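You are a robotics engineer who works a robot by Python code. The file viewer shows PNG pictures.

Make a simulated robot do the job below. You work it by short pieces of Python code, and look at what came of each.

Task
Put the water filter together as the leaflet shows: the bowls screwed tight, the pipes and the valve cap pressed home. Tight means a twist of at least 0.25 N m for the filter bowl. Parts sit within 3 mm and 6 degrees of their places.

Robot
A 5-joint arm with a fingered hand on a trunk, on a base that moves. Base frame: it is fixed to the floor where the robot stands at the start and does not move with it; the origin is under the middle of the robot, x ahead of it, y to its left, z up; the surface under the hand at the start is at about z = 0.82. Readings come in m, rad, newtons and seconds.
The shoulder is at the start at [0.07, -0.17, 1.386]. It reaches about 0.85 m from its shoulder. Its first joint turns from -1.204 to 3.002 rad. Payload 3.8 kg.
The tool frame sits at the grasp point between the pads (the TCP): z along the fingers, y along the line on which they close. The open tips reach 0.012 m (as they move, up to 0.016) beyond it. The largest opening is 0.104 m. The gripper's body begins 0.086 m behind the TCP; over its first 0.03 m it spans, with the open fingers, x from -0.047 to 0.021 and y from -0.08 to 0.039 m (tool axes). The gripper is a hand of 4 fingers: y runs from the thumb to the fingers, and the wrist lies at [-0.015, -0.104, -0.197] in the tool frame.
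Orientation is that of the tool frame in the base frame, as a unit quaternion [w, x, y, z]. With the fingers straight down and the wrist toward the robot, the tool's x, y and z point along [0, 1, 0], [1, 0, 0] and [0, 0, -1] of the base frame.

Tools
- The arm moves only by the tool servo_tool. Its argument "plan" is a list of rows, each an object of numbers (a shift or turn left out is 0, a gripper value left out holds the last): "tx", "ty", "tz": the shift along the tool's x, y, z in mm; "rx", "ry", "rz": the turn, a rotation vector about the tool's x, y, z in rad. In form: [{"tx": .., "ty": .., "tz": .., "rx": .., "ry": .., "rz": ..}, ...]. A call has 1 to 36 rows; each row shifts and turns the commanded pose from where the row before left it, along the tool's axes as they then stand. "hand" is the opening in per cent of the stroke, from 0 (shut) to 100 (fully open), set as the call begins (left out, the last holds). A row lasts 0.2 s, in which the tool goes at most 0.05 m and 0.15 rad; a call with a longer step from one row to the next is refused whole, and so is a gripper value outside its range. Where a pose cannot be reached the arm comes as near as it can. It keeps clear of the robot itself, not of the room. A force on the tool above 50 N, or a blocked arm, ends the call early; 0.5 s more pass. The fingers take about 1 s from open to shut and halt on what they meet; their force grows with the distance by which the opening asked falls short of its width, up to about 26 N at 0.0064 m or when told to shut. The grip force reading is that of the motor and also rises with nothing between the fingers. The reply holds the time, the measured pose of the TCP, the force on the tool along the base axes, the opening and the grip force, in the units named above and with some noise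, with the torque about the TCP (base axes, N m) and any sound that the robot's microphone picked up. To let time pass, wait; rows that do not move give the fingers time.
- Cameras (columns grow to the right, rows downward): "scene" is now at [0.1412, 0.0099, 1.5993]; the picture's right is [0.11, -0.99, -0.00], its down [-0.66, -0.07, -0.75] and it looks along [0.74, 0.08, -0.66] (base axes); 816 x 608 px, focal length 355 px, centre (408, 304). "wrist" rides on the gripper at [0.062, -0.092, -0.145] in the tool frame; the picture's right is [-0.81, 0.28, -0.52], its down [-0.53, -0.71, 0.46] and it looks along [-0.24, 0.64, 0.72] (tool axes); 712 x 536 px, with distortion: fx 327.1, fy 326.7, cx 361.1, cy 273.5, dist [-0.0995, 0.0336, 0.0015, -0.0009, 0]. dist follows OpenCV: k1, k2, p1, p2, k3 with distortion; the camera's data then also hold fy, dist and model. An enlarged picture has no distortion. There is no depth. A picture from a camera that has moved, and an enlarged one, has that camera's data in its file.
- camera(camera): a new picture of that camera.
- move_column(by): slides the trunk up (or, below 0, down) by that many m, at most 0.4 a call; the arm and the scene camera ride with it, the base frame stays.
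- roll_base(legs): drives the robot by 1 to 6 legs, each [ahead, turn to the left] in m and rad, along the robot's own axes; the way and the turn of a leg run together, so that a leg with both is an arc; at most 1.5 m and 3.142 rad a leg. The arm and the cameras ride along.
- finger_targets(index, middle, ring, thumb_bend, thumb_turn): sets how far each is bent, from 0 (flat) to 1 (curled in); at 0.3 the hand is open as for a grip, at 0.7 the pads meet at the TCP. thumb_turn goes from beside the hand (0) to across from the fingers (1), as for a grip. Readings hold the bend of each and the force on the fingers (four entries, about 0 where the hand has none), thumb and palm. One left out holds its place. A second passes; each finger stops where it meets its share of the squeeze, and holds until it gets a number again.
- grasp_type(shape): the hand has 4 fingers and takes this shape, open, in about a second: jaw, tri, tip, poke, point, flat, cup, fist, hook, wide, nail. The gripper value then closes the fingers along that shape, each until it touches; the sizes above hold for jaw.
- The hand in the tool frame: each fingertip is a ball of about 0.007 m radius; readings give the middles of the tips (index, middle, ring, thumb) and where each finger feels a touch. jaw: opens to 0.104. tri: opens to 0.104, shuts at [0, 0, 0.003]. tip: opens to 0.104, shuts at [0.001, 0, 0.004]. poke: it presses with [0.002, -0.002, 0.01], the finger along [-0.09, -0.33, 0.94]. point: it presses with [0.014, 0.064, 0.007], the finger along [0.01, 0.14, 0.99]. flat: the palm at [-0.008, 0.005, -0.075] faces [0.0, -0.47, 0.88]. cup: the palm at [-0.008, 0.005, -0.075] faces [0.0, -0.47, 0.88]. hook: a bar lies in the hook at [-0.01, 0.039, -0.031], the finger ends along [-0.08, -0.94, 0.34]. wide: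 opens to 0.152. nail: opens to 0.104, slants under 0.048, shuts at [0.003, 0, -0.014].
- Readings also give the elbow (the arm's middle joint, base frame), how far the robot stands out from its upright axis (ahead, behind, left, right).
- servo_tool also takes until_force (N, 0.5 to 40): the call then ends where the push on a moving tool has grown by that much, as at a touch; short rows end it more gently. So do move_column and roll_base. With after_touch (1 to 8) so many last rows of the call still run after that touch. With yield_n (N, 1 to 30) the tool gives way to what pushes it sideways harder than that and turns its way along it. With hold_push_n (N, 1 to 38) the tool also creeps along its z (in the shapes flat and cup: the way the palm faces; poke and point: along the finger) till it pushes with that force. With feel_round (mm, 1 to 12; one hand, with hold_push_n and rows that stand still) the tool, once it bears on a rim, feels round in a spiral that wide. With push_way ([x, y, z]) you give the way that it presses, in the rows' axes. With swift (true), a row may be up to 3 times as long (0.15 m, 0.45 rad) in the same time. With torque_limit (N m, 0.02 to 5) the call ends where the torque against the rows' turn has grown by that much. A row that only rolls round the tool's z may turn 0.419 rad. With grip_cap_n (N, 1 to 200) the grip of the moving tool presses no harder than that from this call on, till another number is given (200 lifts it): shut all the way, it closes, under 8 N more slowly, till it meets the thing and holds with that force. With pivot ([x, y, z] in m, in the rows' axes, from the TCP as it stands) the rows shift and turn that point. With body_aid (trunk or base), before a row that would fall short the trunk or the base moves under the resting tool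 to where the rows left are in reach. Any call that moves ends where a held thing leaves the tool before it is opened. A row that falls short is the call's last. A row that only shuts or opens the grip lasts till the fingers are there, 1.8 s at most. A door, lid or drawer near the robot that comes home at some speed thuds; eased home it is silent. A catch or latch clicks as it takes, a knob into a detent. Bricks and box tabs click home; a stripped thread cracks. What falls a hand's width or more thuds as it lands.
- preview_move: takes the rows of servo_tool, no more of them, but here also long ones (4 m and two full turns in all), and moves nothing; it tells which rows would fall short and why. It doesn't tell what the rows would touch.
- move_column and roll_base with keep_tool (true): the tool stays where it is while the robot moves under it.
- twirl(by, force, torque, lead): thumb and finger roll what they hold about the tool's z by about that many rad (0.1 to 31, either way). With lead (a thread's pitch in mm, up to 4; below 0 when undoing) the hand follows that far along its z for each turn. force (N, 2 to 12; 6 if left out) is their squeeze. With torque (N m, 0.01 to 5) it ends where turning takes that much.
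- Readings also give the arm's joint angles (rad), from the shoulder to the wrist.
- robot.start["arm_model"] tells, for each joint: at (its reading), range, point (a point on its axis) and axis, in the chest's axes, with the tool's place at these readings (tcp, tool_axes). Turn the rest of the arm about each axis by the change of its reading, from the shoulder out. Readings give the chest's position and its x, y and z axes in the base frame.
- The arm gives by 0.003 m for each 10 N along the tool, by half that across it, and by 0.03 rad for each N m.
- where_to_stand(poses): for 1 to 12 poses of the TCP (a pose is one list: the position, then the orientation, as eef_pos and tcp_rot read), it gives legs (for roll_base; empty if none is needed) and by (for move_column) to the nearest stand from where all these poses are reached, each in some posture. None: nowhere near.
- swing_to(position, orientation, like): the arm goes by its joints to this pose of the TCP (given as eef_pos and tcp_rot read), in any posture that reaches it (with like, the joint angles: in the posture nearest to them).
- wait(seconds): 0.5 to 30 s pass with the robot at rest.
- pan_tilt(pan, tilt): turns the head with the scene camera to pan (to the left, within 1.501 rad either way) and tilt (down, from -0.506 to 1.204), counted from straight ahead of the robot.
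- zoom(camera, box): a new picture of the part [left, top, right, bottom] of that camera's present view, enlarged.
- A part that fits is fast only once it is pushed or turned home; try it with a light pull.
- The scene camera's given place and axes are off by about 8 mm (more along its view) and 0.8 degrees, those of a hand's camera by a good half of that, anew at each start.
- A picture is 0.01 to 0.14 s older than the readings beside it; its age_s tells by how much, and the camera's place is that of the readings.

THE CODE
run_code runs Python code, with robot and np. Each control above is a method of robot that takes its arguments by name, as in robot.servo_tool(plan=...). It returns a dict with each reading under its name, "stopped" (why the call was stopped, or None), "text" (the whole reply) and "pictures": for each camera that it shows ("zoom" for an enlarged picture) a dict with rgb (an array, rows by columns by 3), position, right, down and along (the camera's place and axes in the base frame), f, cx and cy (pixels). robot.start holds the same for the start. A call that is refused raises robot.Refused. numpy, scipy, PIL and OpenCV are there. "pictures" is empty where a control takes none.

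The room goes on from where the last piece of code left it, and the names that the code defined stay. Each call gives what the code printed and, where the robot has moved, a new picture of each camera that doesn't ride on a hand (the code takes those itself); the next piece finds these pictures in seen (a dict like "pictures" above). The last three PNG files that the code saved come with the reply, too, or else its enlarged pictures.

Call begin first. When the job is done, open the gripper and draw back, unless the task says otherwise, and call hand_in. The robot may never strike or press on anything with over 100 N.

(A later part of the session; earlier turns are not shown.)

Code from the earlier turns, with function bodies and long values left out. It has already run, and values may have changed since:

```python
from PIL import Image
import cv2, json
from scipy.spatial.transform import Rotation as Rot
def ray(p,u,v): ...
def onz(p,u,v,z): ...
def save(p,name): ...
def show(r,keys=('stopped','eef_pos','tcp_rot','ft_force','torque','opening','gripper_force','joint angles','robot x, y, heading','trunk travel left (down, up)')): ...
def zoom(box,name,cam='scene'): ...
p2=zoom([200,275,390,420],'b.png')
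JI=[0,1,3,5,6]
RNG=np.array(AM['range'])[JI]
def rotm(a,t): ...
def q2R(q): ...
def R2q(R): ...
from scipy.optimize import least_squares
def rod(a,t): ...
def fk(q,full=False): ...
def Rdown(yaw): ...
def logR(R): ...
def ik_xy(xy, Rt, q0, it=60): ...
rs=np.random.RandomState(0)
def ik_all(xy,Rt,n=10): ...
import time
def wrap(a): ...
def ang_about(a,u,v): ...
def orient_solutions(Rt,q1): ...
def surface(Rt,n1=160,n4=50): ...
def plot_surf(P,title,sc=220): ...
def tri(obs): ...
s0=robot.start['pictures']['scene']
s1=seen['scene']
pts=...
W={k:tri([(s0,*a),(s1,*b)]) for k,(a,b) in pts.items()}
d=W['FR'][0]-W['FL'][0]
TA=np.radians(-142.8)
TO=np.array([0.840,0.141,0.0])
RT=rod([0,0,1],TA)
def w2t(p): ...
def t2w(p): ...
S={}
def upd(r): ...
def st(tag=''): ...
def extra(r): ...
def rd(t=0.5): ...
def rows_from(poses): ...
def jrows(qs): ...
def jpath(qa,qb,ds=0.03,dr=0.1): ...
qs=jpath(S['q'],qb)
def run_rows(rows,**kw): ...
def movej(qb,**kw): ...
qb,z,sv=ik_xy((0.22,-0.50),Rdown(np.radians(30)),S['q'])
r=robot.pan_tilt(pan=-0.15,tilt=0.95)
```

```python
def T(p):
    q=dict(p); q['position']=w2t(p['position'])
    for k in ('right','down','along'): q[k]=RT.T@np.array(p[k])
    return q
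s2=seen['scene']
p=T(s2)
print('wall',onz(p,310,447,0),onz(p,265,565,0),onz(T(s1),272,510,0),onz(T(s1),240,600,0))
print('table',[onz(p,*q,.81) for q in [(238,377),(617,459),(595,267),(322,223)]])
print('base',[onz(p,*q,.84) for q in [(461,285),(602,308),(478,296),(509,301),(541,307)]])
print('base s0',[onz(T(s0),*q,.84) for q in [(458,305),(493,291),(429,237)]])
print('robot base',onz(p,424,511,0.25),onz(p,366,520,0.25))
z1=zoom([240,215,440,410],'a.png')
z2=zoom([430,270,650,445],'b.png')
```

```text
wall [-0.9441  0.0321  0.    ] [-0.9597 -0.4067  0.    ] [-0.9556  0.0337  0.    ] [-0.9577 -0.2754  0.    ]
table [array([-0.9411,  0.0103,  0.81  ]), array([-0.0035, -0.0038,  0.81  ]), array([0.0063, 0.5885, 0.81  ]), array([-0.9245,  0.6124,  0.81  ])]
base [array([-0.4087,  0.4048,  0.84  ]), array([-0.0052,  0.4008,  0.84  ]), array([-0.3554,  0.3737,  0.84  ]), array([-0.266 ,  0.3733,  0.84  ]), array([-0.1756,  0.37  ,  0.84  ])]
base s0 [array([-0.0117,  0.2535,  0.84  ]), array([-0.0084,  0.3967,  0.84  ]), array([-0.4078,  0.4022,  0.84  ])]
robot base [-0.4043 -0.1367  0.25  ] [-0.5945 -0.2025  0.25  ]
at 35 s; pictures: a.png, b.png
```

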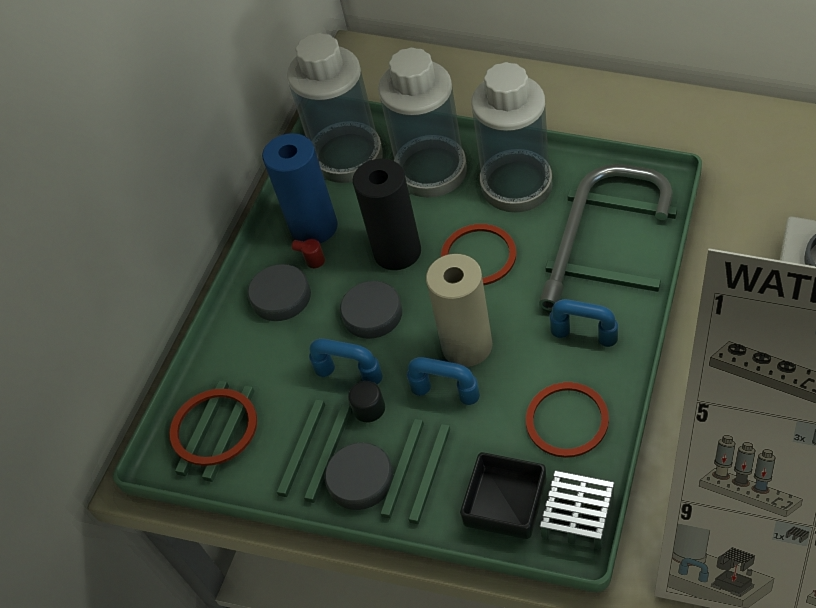

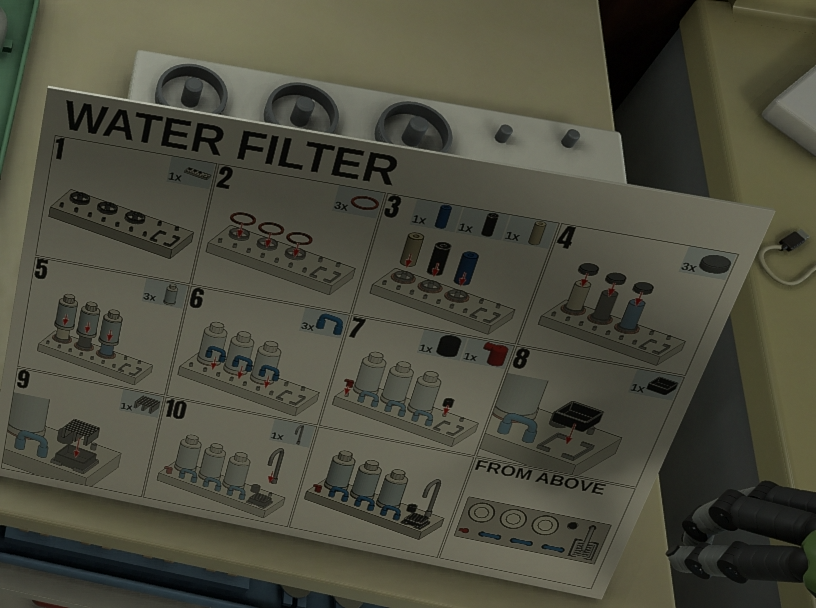

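```python
def Rz(a): return rod([0,0,1],a)
def sdbox(P,lo,hi):
    lo=np.array(lo);hi=np.array(hi); d=np.maximum(lo-P,P-hi)
    return np.linalg.norm(np.maximum(d,0),axis=-1)+np.minimum(d.max(-1),0)
def sdleaf(P):
    a=np.array([0.026,0.81]);b=np.array([0.178,1.072]); Q=P[...,1:]
    t=np.clip((Q-a)@(b-a)/((b-a)@(b-a)),0,1); d=np.linalg.norm(Q-a-t[...,None]*(b-a),axis=-1)
    dx=np.maximum(np.maximum(-0.468-P[...,0],P[...,0]+0.041),0)
    return np.hypot(d,dx)-0.003
def sdcyl(P,c,r,z0,z1):
    d=np.stack([np.hypot(P[...,0]-c[0],P[...,1]-c[1])-r,np.maximum(z0-P[...,2],P[...,2]-z1)],-1)
    return np.linalg.norm(np.maximum(d,0),axis=-1)+np.minimum(d.max(-1),0)
OBS={'leaf':sdleaf,
 'stand':lambda P:sdbox(P,[-0.44,0.10,0.8],[-0.07,0.19,0.90]),
 'shelf':lambda P:sdbox(P,[-0.96,0.372,1.37],[-0.01,0.62,1.75]),
 'wall':lambda P:P[...,0]+0.948,
 'back':lambda P:0.605-P[...,1],
 'cab':lambda P:sdbox(P,[0.12,0.25,1.42],[2,0.62,2.2]),
 'counter':lambda P:sdbox(P,[0.07,-0.02,0],[2,0.62,0.90]),
 'table':lambda P:sdbox(P,[-0.95,0,0],[0.0,0.6,0.81])}
TMP={'tall':lambda P:sdbox(P,[-0.95,0.2,0.8],[-0.65,0.55,0.97])}
CAMT=np.array([0.062,-0.092,-0.145])
def seg(a,b,n): return [np.array(a)+(np.array(b)-np.array(a))*t for t in np.linspace(0,1,n)]
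HS=[(p,0.012) for x in (0.008,-0.012,-0.032) for p in seg([x,0.06,0],[x,0.045,-0.06],4)]+[(p,0.013) for p in seg([0,-0.06,0],[0,-0.055,-0.06],4)]
HS+=[(p,0.022) for x in (0.0,-0.025) for p in seg([x,0.025,-0.085],[x,-0.045,-0.125],4)]+[(np.array([0,-0.045,-0.085]),0.022)]
HS+=[(p,0.042) for p in seg([-0.015,-0.06,-0.14],[-0.015,-0.104,-0.197],3)]+[(CAMT+np.array([0.003,-0.008,-0.009]),0.03)]
HP=np.array([h[0] for h in HS]);HR=np.array([h[1] for h in HS])
def spheres(q,c,th):
    p,R,pts,axs=fk(q,True)
    P=np.vstack([p+HP@R.T,seg(pts[3],pts[2],8),seg(pts[2],pts[1],6)])
    r=np.r_[HR,np.linspace(0.042,0.06,8),np.full(6,0.07)]
    return P@Rz(th).T+c,r
def clear(q,c=None,th=None,skip=(),nofing=False):
    c=S['c'] if c is None else np.array(c); th=S['th'] if th is None else th
    P,r=spheres(q,c,th); 
    if nofing: P=P[16:];r=r[16:]
    best=(9,None,None)
    for k,f in list(OBS.items())+list(TMP.items()):
        if k in skip: continue
        d=f(P)-r; i=d.argmin()
        if d[i]<best[0]: best=(round(float(d[i]),4),k,int(i)+16*nofing)
    return best
def pathclear(qs,**kw): return min((clear(q,**kw) for q in qs),key=lambda b:b[0])
print(clear(S['q']))
pw=robot.camera(camera='wrist')['pictures']['wrist']; save(pw,'a.png'); print({k:v for k,v in pw.items() if k!='rgb'})
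rd(); pt=T(pw); CR=S['R'].T@np.array([pt['right'],pt['down'],pt['along']]).T; print(CR,S['R'].T@(pt['position']-S['p']))
```

```text
(0.0517, 'leaf', 8)
{'position': array([0.7425, 0.23  , 1.1116]), 'right': array([ 0.2337, -0.8228,  0.5181]), 'down': array([-0.74  , -0.4962, -0.4541]), 'along': array([ 0.6306, -0.2773, -0.7249]), 'f': 327.1, 'cx': 361.1, 'cy': 273.5, 'fy': 326.7, 'dist': array([-0.0995,  0.0336,  0.0015, -0.0009,  0.    ]), 'model': 'radial', 'age_s': 0.084}
[[-0.8091 -0.5352 -0.243 ]
 [ 0.2776 -0.7123  0.6446]
 [-0.5181  0.4541  0.7249]] [ 0.0634 -0.0904 -0.147 ]
at 36 s; pictures: scene, a.png
```

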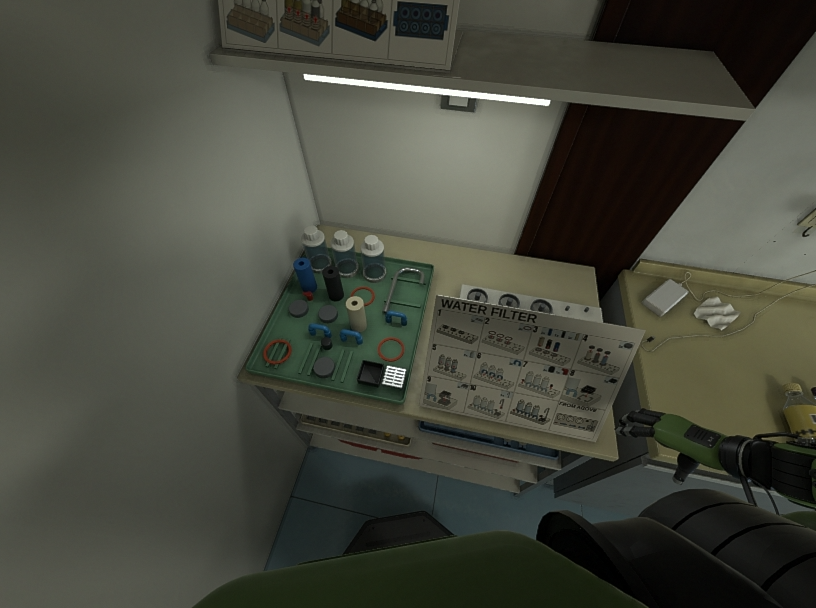

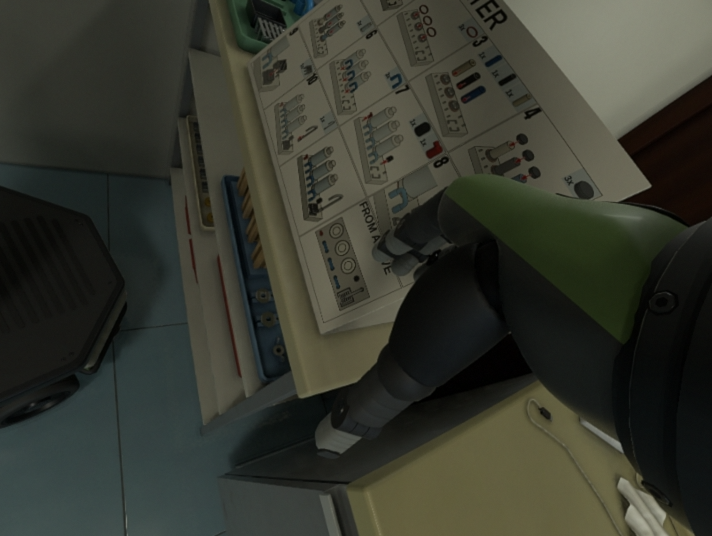

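```python
def proj(p,X):
    X=np.array(X,float); d=X-p['position']; x=d@p['right']/(d@p['along']); y=d@p['down']/(d@p['along'])
    if p.get('dist') is not None:
        k1,k2,p1,p2,k3=p['dist']; r2=x*x+y*y; f=1+k1*r2+k2*r2*r2
        x,y=x*f+2*p1*x*y+p2*(r2+2*x*x),y*f+p1*(r2+2*y*y)+2*p2*x*y
    return np.stack([p['cx']+p['f']*x,p['cy']+p.get('fy',p['f'])*y],-1)
LC=np.array([[-0.466,0.178,1.072],[-0.043,0.178,1.072],[-0.043,0.026,0.812],[-0.466,0.026,0.812]])
def boxfor(p,P,m=6):
    uv=proj(p,P); lo=uv.min(0)-m;hi=uv.max(0)+m; H,W=p['rgb'].shape[:2]
    return [int(max(lo[0],0)),int(max(lo[1],0)),int(min(hi[0],W)),int(min(hi[1],H))]
CAL=[]
def calscene():
    p=T(robot.camera(camera='scene')['pictures']['scene'])
    z=T(robot.zoom(camera='scene',box=boxfor(p,LC))['pictures']['zoom']); CAL.append(('scene',z))
for pan,tilt in [(-0.15,0.95),(-0.6,0.8),(-1.2,0.9),(0.1,1.15),(-0.6,1.2),(-0.5,0.5)]:
    robot.pan_tilt(pan=pan,tilt=tilt); robot.wait(seconds=0.5); calscene()
r=upd(robot.roll_base(legs=[[-0.14,0]])); st()
for pan,tilt in [(-0.9,0.9),(0.1,0.7),(-0.5,0.8)]:
    robot.pan_tilt(pan=pan,tilt=tilt); robot.wait(seconds=0.5); calscene()
def wcam(q,c=None,th=None):
    c=S['c'] if c is None else np.array(c); th=S['th'] if th is None else th
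    p,R=fk(q); R=Rz(th)@R; p=Rz(th)@p+c; M=R@CR
    return dict(position=p+R@CAMT,right=M[:,0],down=M[:,1],along=M[:,2],f=327.1,cx=361.1,cy=273.5)
cands=[]; ctr=LC.mean(0)
for k in range(30000):
    q=np.array([-0.8,1.7,1.7,0.2,1.3])+(rs.rand(5)-0.5)*np.array([0.7,1.5,1.4,1.8,2.0])
    w=wcam(q); d=ctr-w['position']
    if d@w['along']<0.15 or np.linalg.norm(d)>0.48: continue
    u,v=proj(w,ctr)
    if not(100<u<400 and 80<v<380): continue
    if (w['position']-ctr)@np.array([0,-0.86,0.5])<0.22: continue
    if clear(q)[0]<0.07: continue
    cands.append(q)
print(len(cands))
```

```text
p [  41.1 -150.8  966.4] yaw 139.9 tilt 0.2 F [-0.4, -0.6, 0.2] T [0.02, 0.0, -0.05] open 0.1038 gf 0.2 | chest [-0.353 -0.528  1.477] th 110.0 q [-1.07  1.34  1.44  0.44  0.9 ] 
4676
at 54 s; pictures: scene, 072_zoom.png, 076_zoom.png, 080_zoom.png
```

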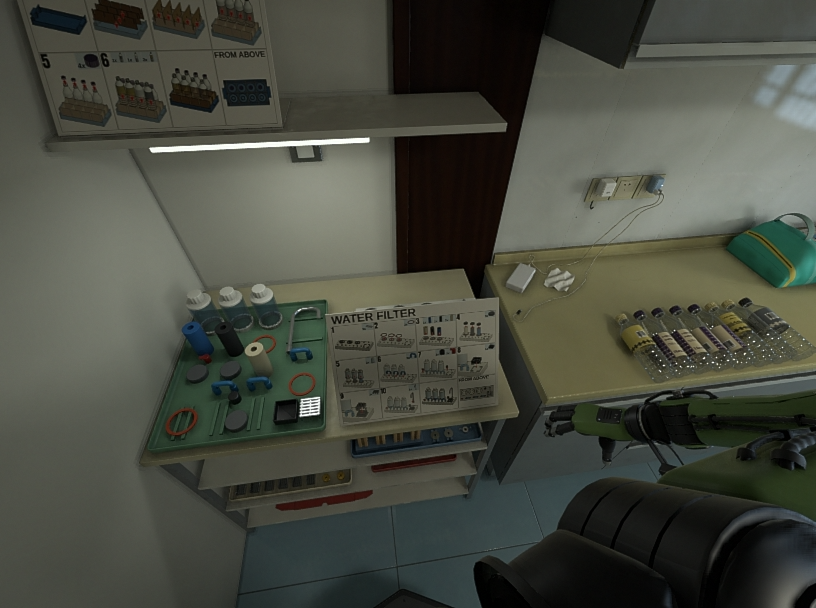

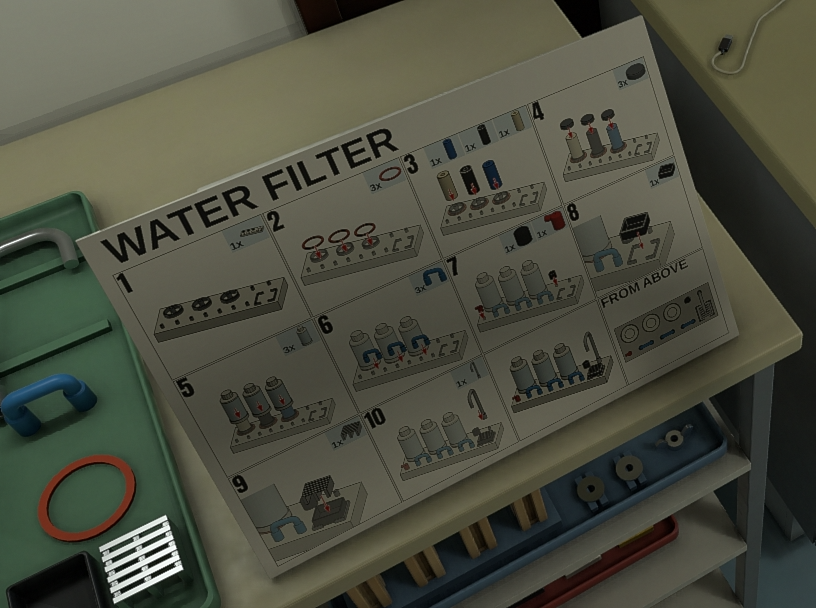

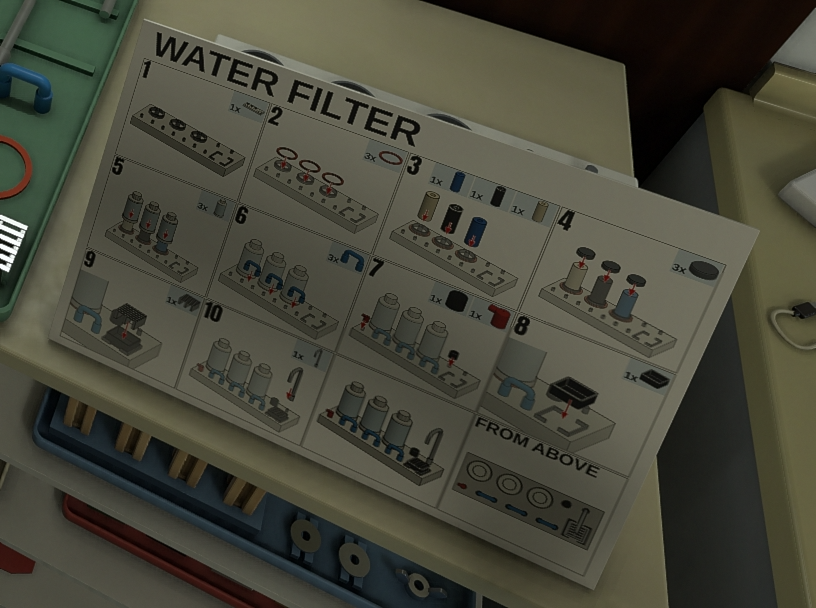

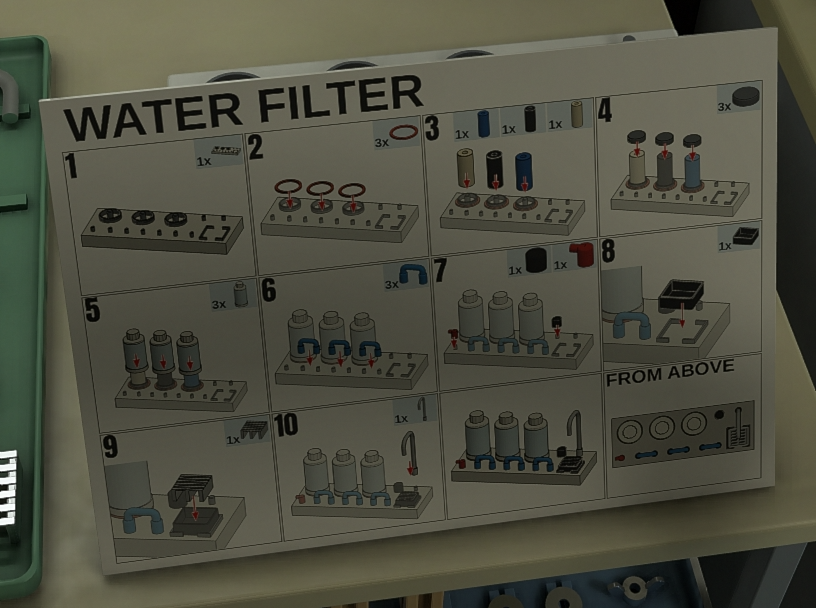

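```python
cands=np.array(cands)
def okself(q):
    p,R,pts,axs=fk(q,True)
    return min(np.hypot(*p[:2]),np.hypot(*pts[3][:2]))>0.40 and p[2]<-0.1
cands=np.array([q for q in cands if okself(q)])
Rs=Rot.from_matrix([fk(q)[1] for q in cands]); sel=[0]
dm=(Rs*Rs[0].inv()).magnitude()
for k in range(13):
    i=dm.argmax(); sel.append(i); dm=np.minimum(dm,(Rs*Rs[i].inv()).magnitude())
todo=[cands[i] for i in sel]
WC=[]
while todo:
    todo.sort(key=lambda q:np.abs(q-S['q']).sum())
    for i,q in enumerate(todo):
        qs=jpath(S['q'],q)
        if pathclear(qs)[0]>0.05 and all(okself(x) for x in qs): break
    else: print('left',len(todo)); break
    todo.pop(i)
    r=run_rows(jrows(qs))
    if r['stopped'] or np.abs(S['q']-q).max()>0.05: st('!!'); break
    rd()
    for k in range(2):
        r=robot.camera(camera='wrist'); CAL.append(('wrist',T(r['pictures']['wrist'])))
print(len(CAL)); print(r.keys())
ims=[cv2.resize(p['rgb'],(267,201)) for k,p in CAL if k=='wrist'][::2]
while len(ims)%5: ims.append(ims[0]*0)
Image.fromarray(np.vstack([np.hstack(ims[i:i+5]) for i in range(0,len(ims),5)])).save('a.png')
```

```text
37
dict_keys(['stopped', 'text', 'taken', 'pictures'])
at 98 s; pictures: scene, a.png
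```

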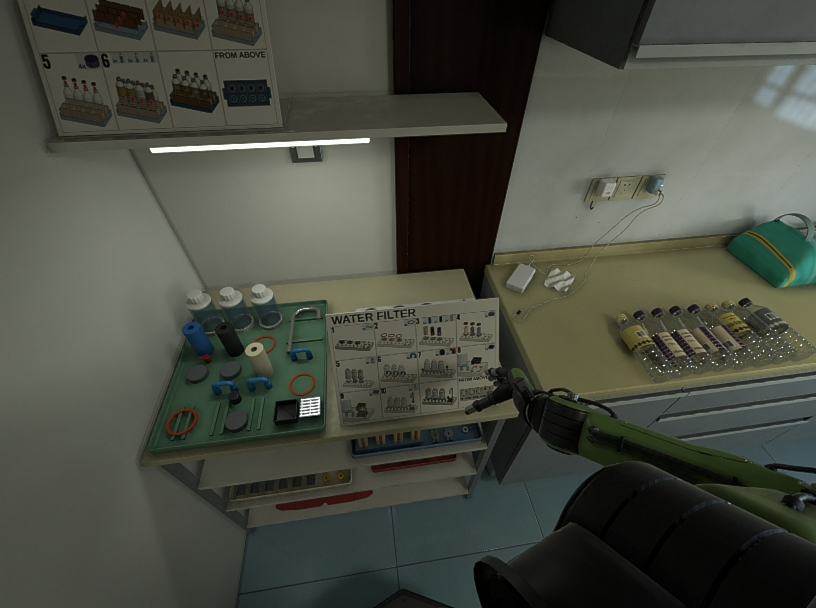

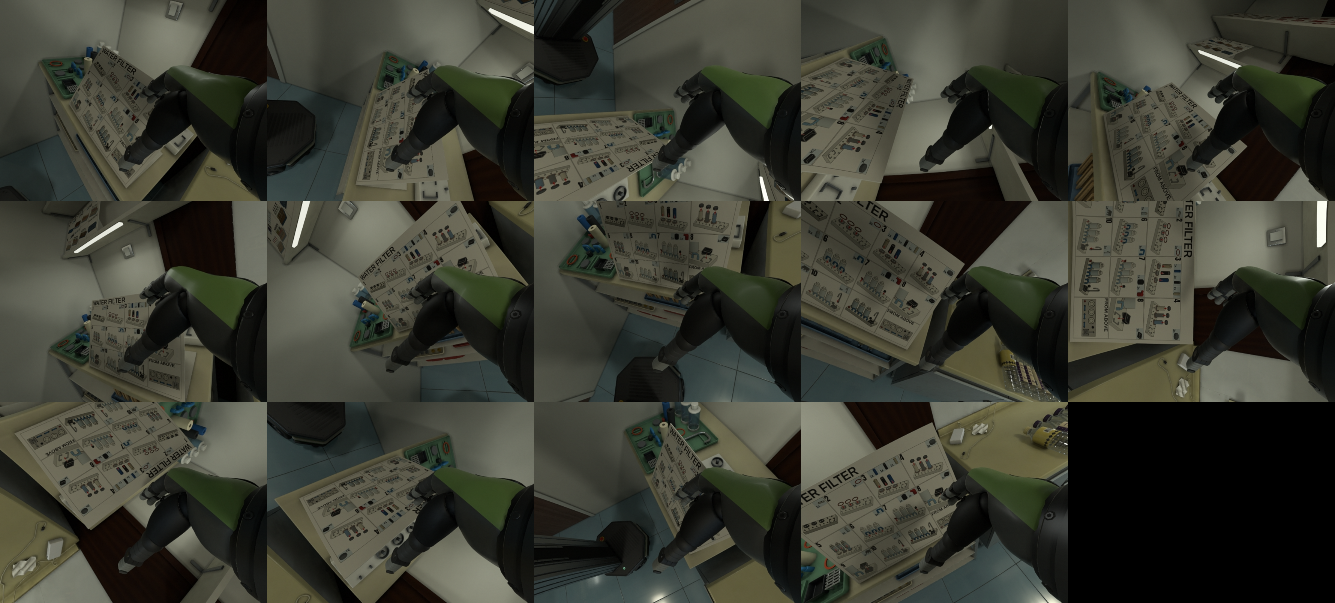

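```python
def corr(p,x):
    M=np.array([p['right'],p['down'],p['along']]).T
    U,_,Vt=np.linalg.svd(M);M=U@Vt
    q=dict(p); q['position']=p['position']+M@x[:3]; M2=M@rod(x[3:6]/(np.linalg.norm(x[3:6])+1e-12),np.linalg.norm(x[3:6]))
    q['right'],q['down'],q['along']=M2.T; return q
TW,TH=634,450
def plane_pts(uv,LCx):
    return LCx[0]+uv[...,0:1]/TW*(LCx[1]-LCx[0])+uv[...,1:2]/TH*(LCx[3]-LCx[0])
GU=np.stack(np.meshgrid(np.arange(TW),np.arange(TH)),-1).astype(float)
def rectify(p,LCx):
    X=plane_pts(GU,LCx); m=proj(p,X).astype(np.float32)
    d=X-p['position']; bad=(d@p['along'])<0.5*np.linalg.norm(d,axis=-1); m[bad]=-10
    g=cv2.cvtColor(p['rgb'],cv2.COLOR_RGB2GRAY).astype(np.float32)
    return cv2.remap(g,m[...,0],m[...,1],cv2.INTER_CUBIC,borderValue=0)
CX={'scene':np.zeros(6),'wrist':np.zeros(6)}
def match_all(LCx,sr):
    ref=cv2.GaussianBlur(rectify(corr(CAL[8][1],CX['scene']),LCx),(0,0),1.0); h=22
    F=cv2.goodFeaturesToTrack(ref,150,0.05,32,blockSize=15)[:,0].astype(int)
    F=np.array([f for f in F if h+8<f[0]<TW-h-8 and h+8<f[1]<TH-h-8]); obs=[]
    for i,(k,p) in enumerate(CAL):
        pc=corr(p,CX[k]); im=np.pad(cv2.GaussianBlur(rectify(pc,LCx),(0,0),0.7),sr); A=[];B=[];J=[]
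        for j,(u,v) in enumerate(F):
            t=ref[v-h:v+h+1,u-h:u+h+1]; w=im[v-h:v+h+1+2*sr,u-h:u+h+1+2*sr]
            c=cv2.matchTemplate(w,t,cv2.TM_CCOEFF_NORMED); b,a=np.unravel_index(c.argmax(),c.shape)
            if c[b,a]<0.8 or not(0<a<2*sr and 0<b<2*sr): continue
            da=(c[b,a-1]-c[b,a+1])/(2*(c[b,a-1]-2*c[b,a]+c[b,a+1])); db=(c[b-1,a]-c[b+1,a])/(2*(c[b-1,a]-2*c[b,a]+c[b+1,a]))
            A.append((u,v));B.append((u+a-sr+da,v+b-sr+db));J.append(j)
        if len(A)<8: continue
        A=np.array(A,float);B=np.array(B);H,m=cv2.findHomography(A,B,cv2.RANSAC,1.5); m=m[:,0]>0
        if m.sum()<8: continue
        obs.append((i,k,np.array(J)[m],proj(pc,plane_pts(B[m],LCx))))
    return F,obs
def ba(F,obs,LCx):
    X0=plane_pts(F.astype(float),LCx); Fn=F/np.array([TW,TH])-0.5
    Bs=np.c_[np.ones(len(F)),Fn,Fn**2,Fn[:,0]*Fn[:,1]]
    n=len(obs)
    def res(x):
        X=X0+Bs@x[12:30].reshape(6,3); out=[]
        for m,(i,k,J,uv) in enumerate(obs):
            e=x[30+6*m:36+6*m]
            pc=corr(CAL[i][1],(x[:6] if k=='scene' else x[6:12])+e)
            out.append(((proj(pc,X[J])-uv)/0.5).ravel()); out.append(e[:3]/0.0004); out.append(e[3:]/0.0012)
        out+= [x[:3]/0.008,x[3:6]/0.014,x[6:9]/0.005,x[9:12]/0.008]
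        return np.concatenate(out)
    s=least_squares(res,np.r_[CX['scene'],CX['wrist'],np.zeros(18+6*n)],x_scale=0.001,loss='soft_l1',max_nfev=12)
    sd=np.sqrt(np.diag(np.linalg.inv(s.jac.T@s.jac)))
    print('scene',s.x[:6]*1000,sd[:6]*1000);print('wrist',s.x[6:12]*1000,sd[6:12]*1000); print('rms',np.sqrt(np.mean(s.fun**2)),'per-pic',s.x[30:].reshape(-1,6).std(0)*1000)
    CX['scene']=s.x[:6].copy();CX['wrist']=s.x[6:12].copy()
    c=np.array([[-.5,-.5],[.5,-.5],[.5,.5],[-.5,.5]]); return LCx+np.c_[np.ones(4),c,c**2,c[:,0]*c[:,1]]@s.x[12:30].reshape(6,3)
t0=time.time()
F,obs=match_all(LC,35); print(len(F),[len(o[2]) for o in obs]); LC2=ba(F,obs,LC); print(LC2,time.time()-t0)
F,obs=match_all(LC2,10); print(len(F),[len(o[2]) for o in obs]); LC3=ba(F,obs,LC2); print(LC3,time.time()-t0)
```

```text
74 [73, 72, 73, 71, 72, 61, 74, 73, 74, 53, 54, 50, 50, 63, 63, 58, 58, 62, 62, 53, 53, 44, 46, 55, 55, 60, 61, 66, 66, 69, 69, 64, 64, 36, 36, 66, 66]
scene [ 2.7874 -4.2678 -6.5362  1.1061  3.3714 -4.1969] [0.6995 0.6949 0.9517 0.8202 0.8421 0.7819]
wrist [-4.1732  4.1109  1.5008 -1.9858  1.9324  0.5182] [0.2638 0.2502 0.4454 0.4768 0.4359 0.7433]
rms 0.5458129347875266 per-pic [0.9035 0.7839 0.3454 0.3994 0.436  0.2449]
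[[-0.4598  0.1743  1.0826]
 [-0.0376  0.1759  1.0836]
 [-0.0352  0.0253  0.8213]
 [-0.458   0.0241  0.8207]] 28.962639808654785
73 [72, 72, 72, 73, 72, 61, 73, 73, 73, 54, 54, 47, 47, 62, 62, 58, 58, 61, 61, 53, 52, 46, 46, 55, 55, 60, 60, 66, 66, 68, 68, 63, 63, 36, 36, 67, 67]
scene [ 2.9888 -5.2539 -8.913   1.1293  4.5409 -5.8785] [0.5568 0.536  0.7413 0.6986 0.7204 0.7186]
wrist [-4.6744  4.2853  0.0363 -1.7411  4.0498 -0.209 ] [0.2326 0.2063 0.3349 0.445  0.4019 0.679 ]
rms 0.25289581796971616 per-pic [0.4921 0.3119 0.3765 0.2452 0.3273 0.1792]
[[-0.4588  0.1746  1.0834]
 [-0.0364  0.1759  1.0863]
 [-0.0333  0.0247  0.8239]
 [-0.4565  0.0238  0.8216]] 51.40019941329956
at 98 s; pictures: none, as the robot has not moved
```

```python
def gn(res,x,it=5,eps=1e-6):
    x=np.array(x,float)
    for k in range(it):
        f=res(x); J=np.array([(res(x+eps*e)-f)/eps for e in np.eye(len(x))]).T
        dx=np.linalg.lstsq(J,-f,rcond=None)[0]; x=x+dx
        if np.abs(dx).max()<1e-6: break
    return x,res(x),np.sqrt(np.diag(np.linalg.pinv(J.T@J)))
def ba(F,obs,LCx):
    X0=plane_pts(F.astype(float),LCx); Fn=F/np.array([TW,TH])-0.5
    Bs=np.c_[np.ones(len(F)),Fn,Fn**2,Fn[:,0]*Fn[:,1]]
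    n=len(obs)
    def res(x):
        X=X0+Bs@x[12:30].reshape(6,3); out=[]
        for m,(i,k,J,uv) in enumerate(obs):
            e=x[30+6*m:36+6*m]
            pc=corr(CAL[i][1],(x[:6] if k=='scene' else x[6:12])+e)
            out.append(((proj(pc,X[J])-uv)/0.3).ravel()); out.append(e[:3]/0.0004); out.append(e[3:]/0.0008)
        out+= [x[:3]/0.008,x[3:6]/0.014,x[6:9]/0.005,x[9:12]/0.008]
        return np.concatenate(out)
    x,f,sd=gn(res,np.r_[CX['scene'],CX['wrist'],np.zeros(18+6*n)],4)
    print('scene',x[:6]*1000,sd[:6]*1000);print('wrist',x[6:12]*1000,sd[6:12]*1000); print('rms',np.sqrt(np.mean(f**2)))
    E=x[30:].reshape(-1,6)*1000; print(np.round(E[:13],2)); print(E[9:].std(0))
    CX['scene']=x[:6].copy();CX['wrist']=x[6:12].copy()
    c=np.array([[-.5,-.5],[.5,-.5],[.5,.5],[-.5,.5]]); return LCx+np.c_[np.ones(4),c,c**2,c[:,0]*c[:,1]]@x[12:30].reshape(6,3)
LC4=ba(F,obs,LC2); print(LC4)
```

```text
scene [  1.2719  -5.7259 -11.8624   1.3666   5.854   -7.021 ] [0.365  0.3507 0.4855 0.4436 0.4578 0.4477]
wrist [-4.3363  4.3371 -0.7135 -1.9212  4.0045 -1.0741] [0.1308 0.1294 0.2127 0.2772 0.247  0.4193]
rms 0.2888139922183885
[[-0.07 -0.02  0.    0.19 -0.25 -0.05]
 [ 0.01  0.03 -0.03  0.01 -0.03  0.15]
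 [ 0.21  0.2  -0.2  -0.69  0.6  -0.14]
 [-0.09 -0.01 -0.04  0.15 -0.09 -0.24]
 [-0.01  0.34 -0.25 -0.56  0.05 -0.36]
 [-0.07 -0.23  0.18  0.47  0.02  0.53]
 [-0.02  0.05 -0.07 -0.42  0.17 -0.06]
 [ 0.04 -0.25  0.28  0.74 -0.36  0.04]
 [ 0.   -0.12  0.1   0.12 -0.09  0.11]
 [ 0.42 -0.04 -0.55 -0.16  0.08 -0.01]
 [ 0.43 -0.04 -0.57 -0.16  0.08 -0.01]
 [-0.14 -0.1  -0.1  -0.05  0.14  0.68]
 [-0.14 -0.1  -0.11 -0.04  0.14  0.66]]
[0.4538 0.2758 0.5164 0.5774 0.6557 0.386 ]
[[-0.4602  0.1755  1.083 ]
 [-0.0359  0.1765  1.0865]
 [-0.0327  0.0248  0.8235]
 [-0.4574  0.024   0.8202]]
at 98 s; pictures: none, as the robot has not moved
```

```python
def TC(p,cam='scene'): return corr(T(p),CX[cam])
def pic(cam='wrist'): return TC(robot.camera(camera=cam)['pictures'][cam],cam)
def zpic(cam,box): return TC(robot.zoom(camera=cam,box=[int(round(b)) for b in box])['pictures']['zoom'],cam)
A=TC(p2);B=TC(z1)
for k,(a,b) in dict(cream=((468,240),(453,274)),black=((384,152),(378,176)),blue=((277,135),(288,151)),
   bowl1=((314,23),(318,48)),bowl2=((420,31),(411,63)),bowl3=((527,38),(507,78)),
   disc1=((266,298),(279,288)),disc2=((377,306),(371,305)),disc3=((359,481),(358,471)),cap=((369,395),(365,394)),
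   ring1=((182,447),(213,425)),ring2=((611,404),(567,417)),ring3=((513,246),(479,252)),red=((307,249),(312,246)),
   pipeA=((343,343),(344,347)),pipeB=((461,353),(443,365)),pipeC=((628,281),(585,306)),tapend=((584,287),(547,305)),tapspout=((718,190),(662,216)),
   grateFR=((650,517),(605,536)),grateBL=((594,456),(555,471)),trayFL=((485,502),(463,510)),trayBR=((585,450),(544,465))).items():
    X,e=tri([(A,*a),(B,*b)]); print(k,np.round(X*1000,1),round(e*1000,1))
```

```text
cream [-669.2  223.7  934. ] 0.2
black [-765.5  315.4  931.7] 0.4
blue [-854.   324.4  934.4] 0.3
bowl1 [-847.4  412.2  980.6] 0.2
bowl2 [-760.3  414.9  976.8] 0.1
bowl3 [-670.3  413.4  977.6] 0.5
disc1 [-853.8  239.9  836.9] 0.3
disc2 [-763.1  238.3  838.5] 0.2
disc3 [-720.5   78.7  834.1] 0.3
cap [-733.6  143.   848.5] 0.1
ring1 [-854.4   92.6  838.3] 0.2
ring2 [-561.6  167.2  828.6] 0.1
ring3 [-687.3  334.8  815.6] 2.2
red [-835.8  285.2  848.1] 0.0
pipeA [-759.8  173.7  868.1] 0.1
pipeB [-672.4  176.5  863.1] 0.2
pipeC [-566.8  264.1  859.3] 0.2
tapend [-603.1  265.5  847.6] 0.5
tapspout [-519.8  397.3  838.1] 0.3
grateFR [-505.8   57.4  850.8] 1.6
grateBL [-557.7  107.   845.5] 0.6
trayFL [-619.4   54.1  856.5] 0.0
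trayBR [-566.8  111.6  844.5] 0.8
at 98 s; pictures: none, as the robot has not moved
```

```python
def margin(q): return float(min((q-RNG[:,0]).min(),(RNG[:,1]-q).min()))
QA=np.array([-0.9,1.9,1.6,0.2,1.6])
def solve(p,R,stand=None,q0=None):
    # returns q, chest z, sv
    X,Y,th=(S['c'][0],S['c'][1],S['th']) if stand is None else stand
    pr=Rz(-th)@np.array([p[0]-X,p[1]-Y,0])
    s=ik_xy(pr[:2],Rz(-th)@R,QA if q0 is None else q0,30)
    if s is None: return None
    return s[0],p[2]-s[1],s[2]
def best_stands(p,R,Ys=(-0.345,),ths=range(90,215,10),Xs=np.arange(-0.6,0.25,0.05),n=6,skip=('table',)):
    out=[]
    for Y in Ys:
      for th in ths:
        for X in Xs:
            s=solve(p,R,(X,Y,np.radians(th)))
            if s is None or s[1]>1.45 or margin(s[0])<0.08: continue
            cl=clear(s[0],[X,Y,s[1]],np.radians(th),skip=skip)
            out.append((cl,round(X,2),Y,th,round(s[1],3),round(s[2],3),np.round(s[0],2)))
    out.sort(key=lambda o:-(min(o[0][0],0.05)+0.3*o[5]))
    return out[:n]
for p,yaw in [((-0.26,0.35,0.87),150),((-0.26,0.35,0.87),180),((-0.26,0.275,0.89),180)]:
    print(p,yaw)
    for o in best_stands(np.array(p),Rdown(np.radians(yaw)),n=8): print('  ',o)
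```

```text
(-0.26, 0.35, 0.87) 150
   ((0.0479, 'leaf', 28), np.float64(-0.25), -0.345, 160, np.float64(1.354), np.float64(0.114), array([-0.91,  1.32,  1.11,  0.35,  1.46]))
   ((0.0479, 'leaf', 28), np.float64(-0.25), -0.345, 150, np.float64(1.3), np.float64(0.112), array([-0.93,  1.58,  1.3 ,  0.27,  1.58]))
   ((0.0479, 'leaf', 28), np.float64(-0.2), -0.345, 160, np.float64(1.336), np.float64(0.111), array([-0.92,  1.42,  1.22,  0.25,  1.56]))
   ((0.0471, 'leaf', 31), np.float64(-0.3), -0.345, 150, np.float64(1.317), np.float64(0.113), array([-0.93,  1.49,  1.2 ,  0.37,  1.49]))
   ((0.0479, 'leaf', 28), np.float64(-0.2), -0.345, 150, np.float64(1.276), np.float64(0.11), array([-0.93,  1.7 ,  1.38,  0.19,  1.7 ]))
   ((0.0479, 'leaf', 28), np.float64(-0.25), -0.345, 140, np.float64(1.233), np.float64(0.109), array([-0.9 ,  1.87,  1.43,  0.25,  1.73]))
   ((0.0479, 'leaf', 28), np.float64(-0.15), -0.345, 150, np.float64(1.249), np.float64(0.109), array([-0.93,  1.83,  1.44,  0.13,  1.83]))
   ((0.0479, 'leaf', 28), np.float64(-0.2), -0.345, 140, np.float64(1.203), np.float64(0.108), array([-0.88,  2.  ,  1.49,  0.2 ,  1.86]))
(-0.26, 0.35, 0.87) 180
   ((0.069, 'leaf', 33), np.float64(-0.2), -0.345, 160, np.float64(1.287), np.float64(0.104), array([-0.96,  1.54,  1.02,  0.76,  1.25]))
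   ((0.0711, 'leaf', 33), np.float64(-0.15), -0.345, 160, np.float64(1.268), np.float64(0.104), array([-0.94,  1.62,  1.09,  0.69,  1.34]))
   ((0.0677, 'leaf', 33), np.float64(-0.15), -0.345, 170, np.float64(1.313), np.float64(0.103), array([-0.95,  1.39,  0.91,  0.77,  1.25]))
   ((0.0699, 'leaf', 33), np.float64(-0.1), -0.345, 170, np.float64(1.295), np.float64(0.103), array([-0.94,  1.48,  0.98,  0.7 ,  1.34]))
   ((0.0646, 'leaf', 33), np.float64(-0.25), -0.345, 150, np.float64(1.251), np.float64(0.102), array([-0.95,  1.69,  1.09,  0.79,  1.27]))
   ((0.0644, 'leaf', 33), np.float64(-0.25), -0.345, 160, np.float64(1.298), np.float64(0.102), array([-0.98,  1.46,  0.93,  0.85,  1.17]))
   ((0.0707, 'leaf', 33), np.float64(-0.1), -0.345, 160, np.float64(1.241), np.float64(0.102), array([-0.92,  1.72,  1.14,  0.64,  1.44]))
   ((0.0663, 'leaf', 33), np.float64(-0.2), -0.345, 150, np.float64(1.23), np.float64(0.101), array([-0.93,  1.78,  1.17,  0.72,  1.36]))
(-0.26, 0.275, 0.89) 180
   ((0.0087, 'leaf', 28), np.float64(-0.2), -0.345, 160, np.float64(1.369), np.float64(0.121), array([-0.99,  1.42,  1.29,  0.49,  1.13]))
   ((0.0087, 'leaf', 28), np.float64(-0.25), -0.345, 150, np.float64(1.338), np.float64(0.12), array([-0.99,  1.57,  1.36,  0.52,  1.14]))
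   ((0.0087, 'leaf', 28), np.float64(-0.25), -0.345, 160, np.float64(1.384), np.float64(0.12), array([-1.  ,  1.34,  1.19,  0.59,  1.05]))
   ((0.0087, 'leaf', 28), np.float64(-0.15), -0.345, 160, np.float64(1.348), np.float64(0.12), array([-0.97,  1.52,  1.37,  0.41,  1.23]))
   ((0.0087, 'leaf', 28), np.float64(-0.15), -0.345, 170, np.float64(1.396), np.float64(0.12), array([-0.96,  1.28,  1.18,  0.5 ,  1.13]))
   ((0.0087, 'leaf', 28), np.float64(-0.1), -0.345, 170, np.float64(1.375), np.float64(0.12), array([-0.95,  1.37,  1.26,  0.42,  1.23]))
   ((0.0087, 'leaf', 28), np.float64(-0.3), -0.345, 150, np.float64(1.353), np.float64(0.119), array([-1.02,  1.49,  1.26,  0.62,  1.06]))
   ((0.0087, 'leaf', 28), np.float64(-0.2), -0.345, 150, np.float64(1.315), np.float64(0.119), array([-0.96,  1.67,  1.44,  0.43,  1.24]))
at 98 s; pictures: none, as the robot has not moved
```

```python
CMAX=1.4855
class Bad(Exception): pass
def col(dz,**kw):
    while abs(dz)>0.39:
        col(np.sign(dz)*0.39,**kw); dz-=np.sign(dz)*0.39
    if abs(dz)<0.0002: return S['r']
    r=upd(robot.move_column(by=float(dz),**kw)); e=extra(r)
    if e: print(e)
    return r
def offs():
    p,R=fk(S['q']); return S['p']-(Rz(S['th'])@p+S['c'])
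def plan_line(p,R,ds=0.02,dr=0.08,use_off=True):
    p=np.array(p,float); off=offs() if use_off else np.zeros(3)
    p0=S['p'];Ra=S['R']; w=Rot.from_matrix(R@Ra.T).as_rotvec()
    n=int(max(1,np.ceil(np.linalg.norm((p-p0)[:2])/ds),np.ceil(np.linalg.norm(w)/dr)))
    qs=[S['q']];cs=[S['c'][2]]
    for k in range(1,n+1):
        s=solve(p0+(p-p0)*k/n-off,Rot.from_rotvec(w*k/n).as_matrix()@Ra,q0=qs[-1])
        if s is None or np.abs(s[0]-qs[-1]).max()>0.5 or margin(s[0])<0.02: raise Bad('no IK at %d/%d'%(k,n))
        qs.append(s[0]);cs.append(s[1])
    return qs,np.array(cs)
def line(p,R=None,tol=0.03,minclear=0.012,skip=('table',),dry=False,ds=0.02,dr=0.08):
    R=S['R'] if R is None else (Rdown(np.radians(R)) if np.isscalar(R) else R)
    qs,cs=plan_line(p,R,ds,dr)
    if cs.max()>CMAX+0.002: raise Bad('trunk too high %.3f'%cs.max())
    segs=[];i=0
    while i<len(qs)-1:
        j=i+1
        while j<len(qs)-1 and np.ptp(cs[i:j+2])<=tol: j+=1
        segs.append((i,j,cs[i:j+1].max()));i=j
    worst=(9,)
    for i,j,c in segs:
        for k in range(i,j+1):
            for cz in (c,cs[k]):
                if k==0 and cz==cs[0] and len(qs)>1: continue
                worst=min(worst,clear(qs[k],[S['c'][0],S['c'][1],cz],skip=skip),key=lambda b:b[0])
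    if worst[0]<minclear: raise Bad('clearance %s'%(worst,))
    if dry: return worst,cs.min(),cs.max(),qs[-1]
    for i,j,c in segs:
        if abs(c-S['c'][2])>0.001:
            r=col(c-S['c'][2])
            if r['stopped']: st(); raise Bad('stopped')
        path=[S['q']]
        for q in qs[i+1:j+1]: path+=jpath(path[-1],q,0.04,0.12)[1:]
        r=run_rows(jrows(path))
        if r['stopped'] or np.abs(S['q']-qs[j]).max()>0.06: st(); raise Bad('stopped/short')
    r=col(p[2]-S['p'][2])
    if r['stopped']: st(); raise Bad('stopped')
    return worst
def vmove(z,minclear=0.005,skip=('table',),**kw):
    dz=z-S['p'][2]
    if S['c'][2]+dz>CMAX+0.002: raise Bad('trunk too high')
    w=min((clear(S['q'],S['c']+[0,0,dz*t],skip=skip) for t in np.linspace(0.1,1,12)),key=lambda b:b[0])
    if w[0]<minclear: raise Bad('clearance %s'%(w,))
    return col(dz,**kw)
def sweep(legs,q=None):
    q=S['q'] if q is None else q
    c=S['c'].copy();th=S['th'];worst=(9,);bw=9
    for a,t in legs:
        n=int(max(abs(a)/0.02,abs(t)/0.03))+1
        for k in range(n):
            th+=t/n/2;c[:2]+=a/n*np.array([np.cos(th),np.sin(th)]);th+=t/n/2
            worst=min(worst,clear(q,c,th),key=lambda b:b[0]); bw=min(bw,-c[1],c[0]+0.948)
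    return worst,bw,c,np.degrees(th)
def drive(legs,minclear=0.025):
    w,bw,c,th=sweep(legs)
    if w[0]<minclear or bw<0.325: raise Bad('drive clearance %s %s'%(w,bw))
    r=upd(robot.roll_base(legs=[[float(a),float(t)] for a,t in legs])); e=extra(r)
    if e: print(e)
    if r['stopped']: st(); raise Bad('drive stopped')
    return r
rd(); st()
qb,z,sv=ik_xy((0.47,-0.33),Rdown(np.radians(40)),QA); print(qb,z)
qs=jpath(S['q'],qb); print(pathclear(qs), sweep([[0.17,0],[0,np.radians(60)]],qb))
```

```text
p [-142.8  -42.9 1037.7] yaw 49.9 tilt 45.5 F [-0.14, -0.3, -0.25] T [0.0, 0.03, -0.01] open 0.1038 gf 0.2 | chest [-0.353 -0.531  1.477] th 110.0 q [-0.66  0.97  2.02 -0.61  2.29] 
[-0.7722  2.1452  1.8672  0.1828  1.6106] -0.30192643547872766
(0.0935, 'leaf', 8) ((0.0516, 'wall', 8), np.float64(0.3716148714109123), array([-0.4111, -0.3716,  1.4774]), np.float64(169.9680415796939))
at 99 s; pictures: scene
```

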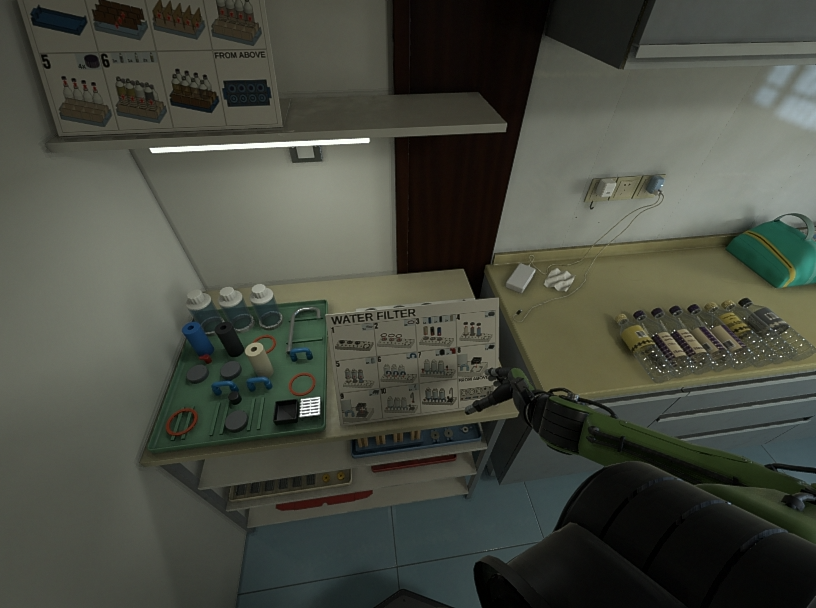

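```python
run_rows(jrows(qs)); st()
drive([[0,np.radians(85)-S['th']]]); st()
drive([[(-0.35-S['c'][1])/np.sin(S['th']),0]]); st()
drive([[0,np.radians(180)-S['th']]]); st(); print(S['r']['stands out'])
r=robot.pan_tilt(pan=-1.0,tilt=0.95)
save(pic(),'a.png')
```

```text
p [-201.4   22.7 1175.3] yaw 150.2 tilt 0.2 F [0.2, 0.3, -0.4] T [0.01, 0.04, 0.01] open 0.1038 gf 0.1 | chest [-0.353 -0.531  1.48 ] th 110.0 q [-0.78  2.15  1.87  0.18  1.61] 
 p [  16.6  -92.3 1174. ] yaw 125.4 tilt 0.0 F [-0.9, 0.8, -0.2] T [-0.02, -0.03, 0.01] open 0.1038 gf 0.0 | chest [-0.353 -0.531  1.478] th 85.1 q [-0.78  2.14  1.87  0.18  1.61] 
 p [  32.1   81.  1173.6] yaw 125.2 tilt 0.2 F [0.0, 1.3, 0.9] T [0.01, 0.02, 0.0] open 0.1038 gf 0.1 | chest [-0.337 -0.358  1.478] th 85.1 q [-0.78  2.15  1.87  0.18  1.61] 
 p [-818.1  -42.5 1174.1] yaw -138.0 tilt 0.2 F [0.1, -0.4, -0.5] T [-0.01, -0.04, 0.01] open 0.1038 gf 0.2 | chest [-0.338 -0.356  1.477] th -178.1 q [-0.78  2.15  1.87  0.18  1.61] 
[0.546, 0.272, 0.309, 0.528]
at 113 s; pictures: scene, a.png
```

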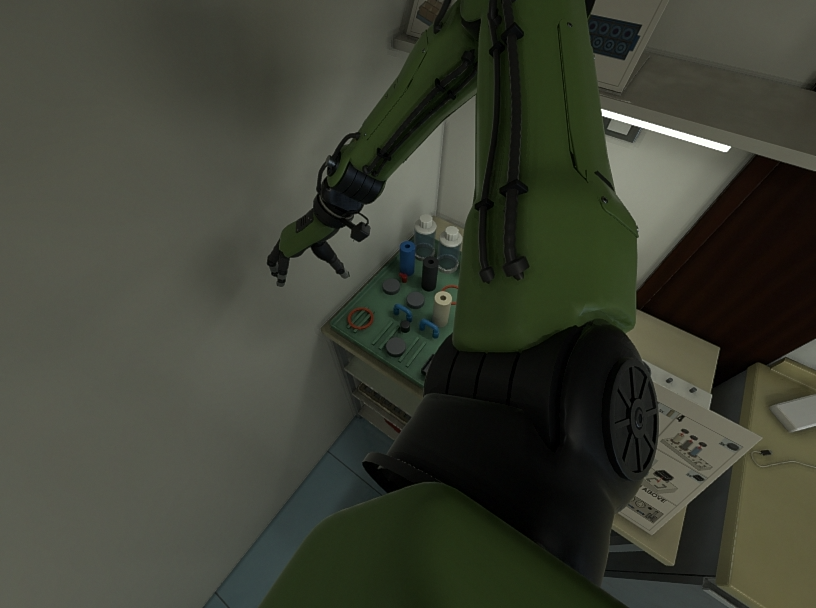

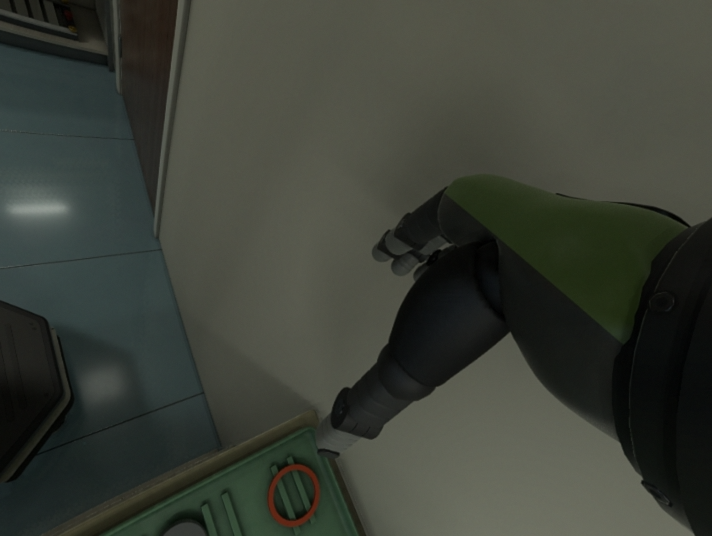

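```python
def turn_to(th): 
    d=wrap(np.radians(th)-S['th'])
    if abs(d)>0.01: drive([[0,d]])
def roll_to(X): 
    d=(X-S['c'][0])/np.cos(S['th'])
    if abs(d)>0.01: drive([[d,0]])
roll_to(0.0); turn_to(163); st()
for p,y in [((-0.15,0.25,1.15),190),((-0.10,0.33,1.05),170),((-0.05,0.34,0.98),170)]:
    try: print(line(p,y,dry=True))
    except Bad as e: print(e)
```

```text
p [-346.5  106.2 1173.7] yaw -157.0 tilt 0.3 F [0.0, -1.0, 0.0] T [0.0, 0.02, -0.03] open 0.1038 gf 0.1 | chest [ 0.006 -0.346  1.478] th 162.9 q [-0.78  2.15  1.87  0.18  1.61] 
trunk too high 1.602
trunk too high 1.534
trunk too high 1.518
at 117 s; pictures: scene
```

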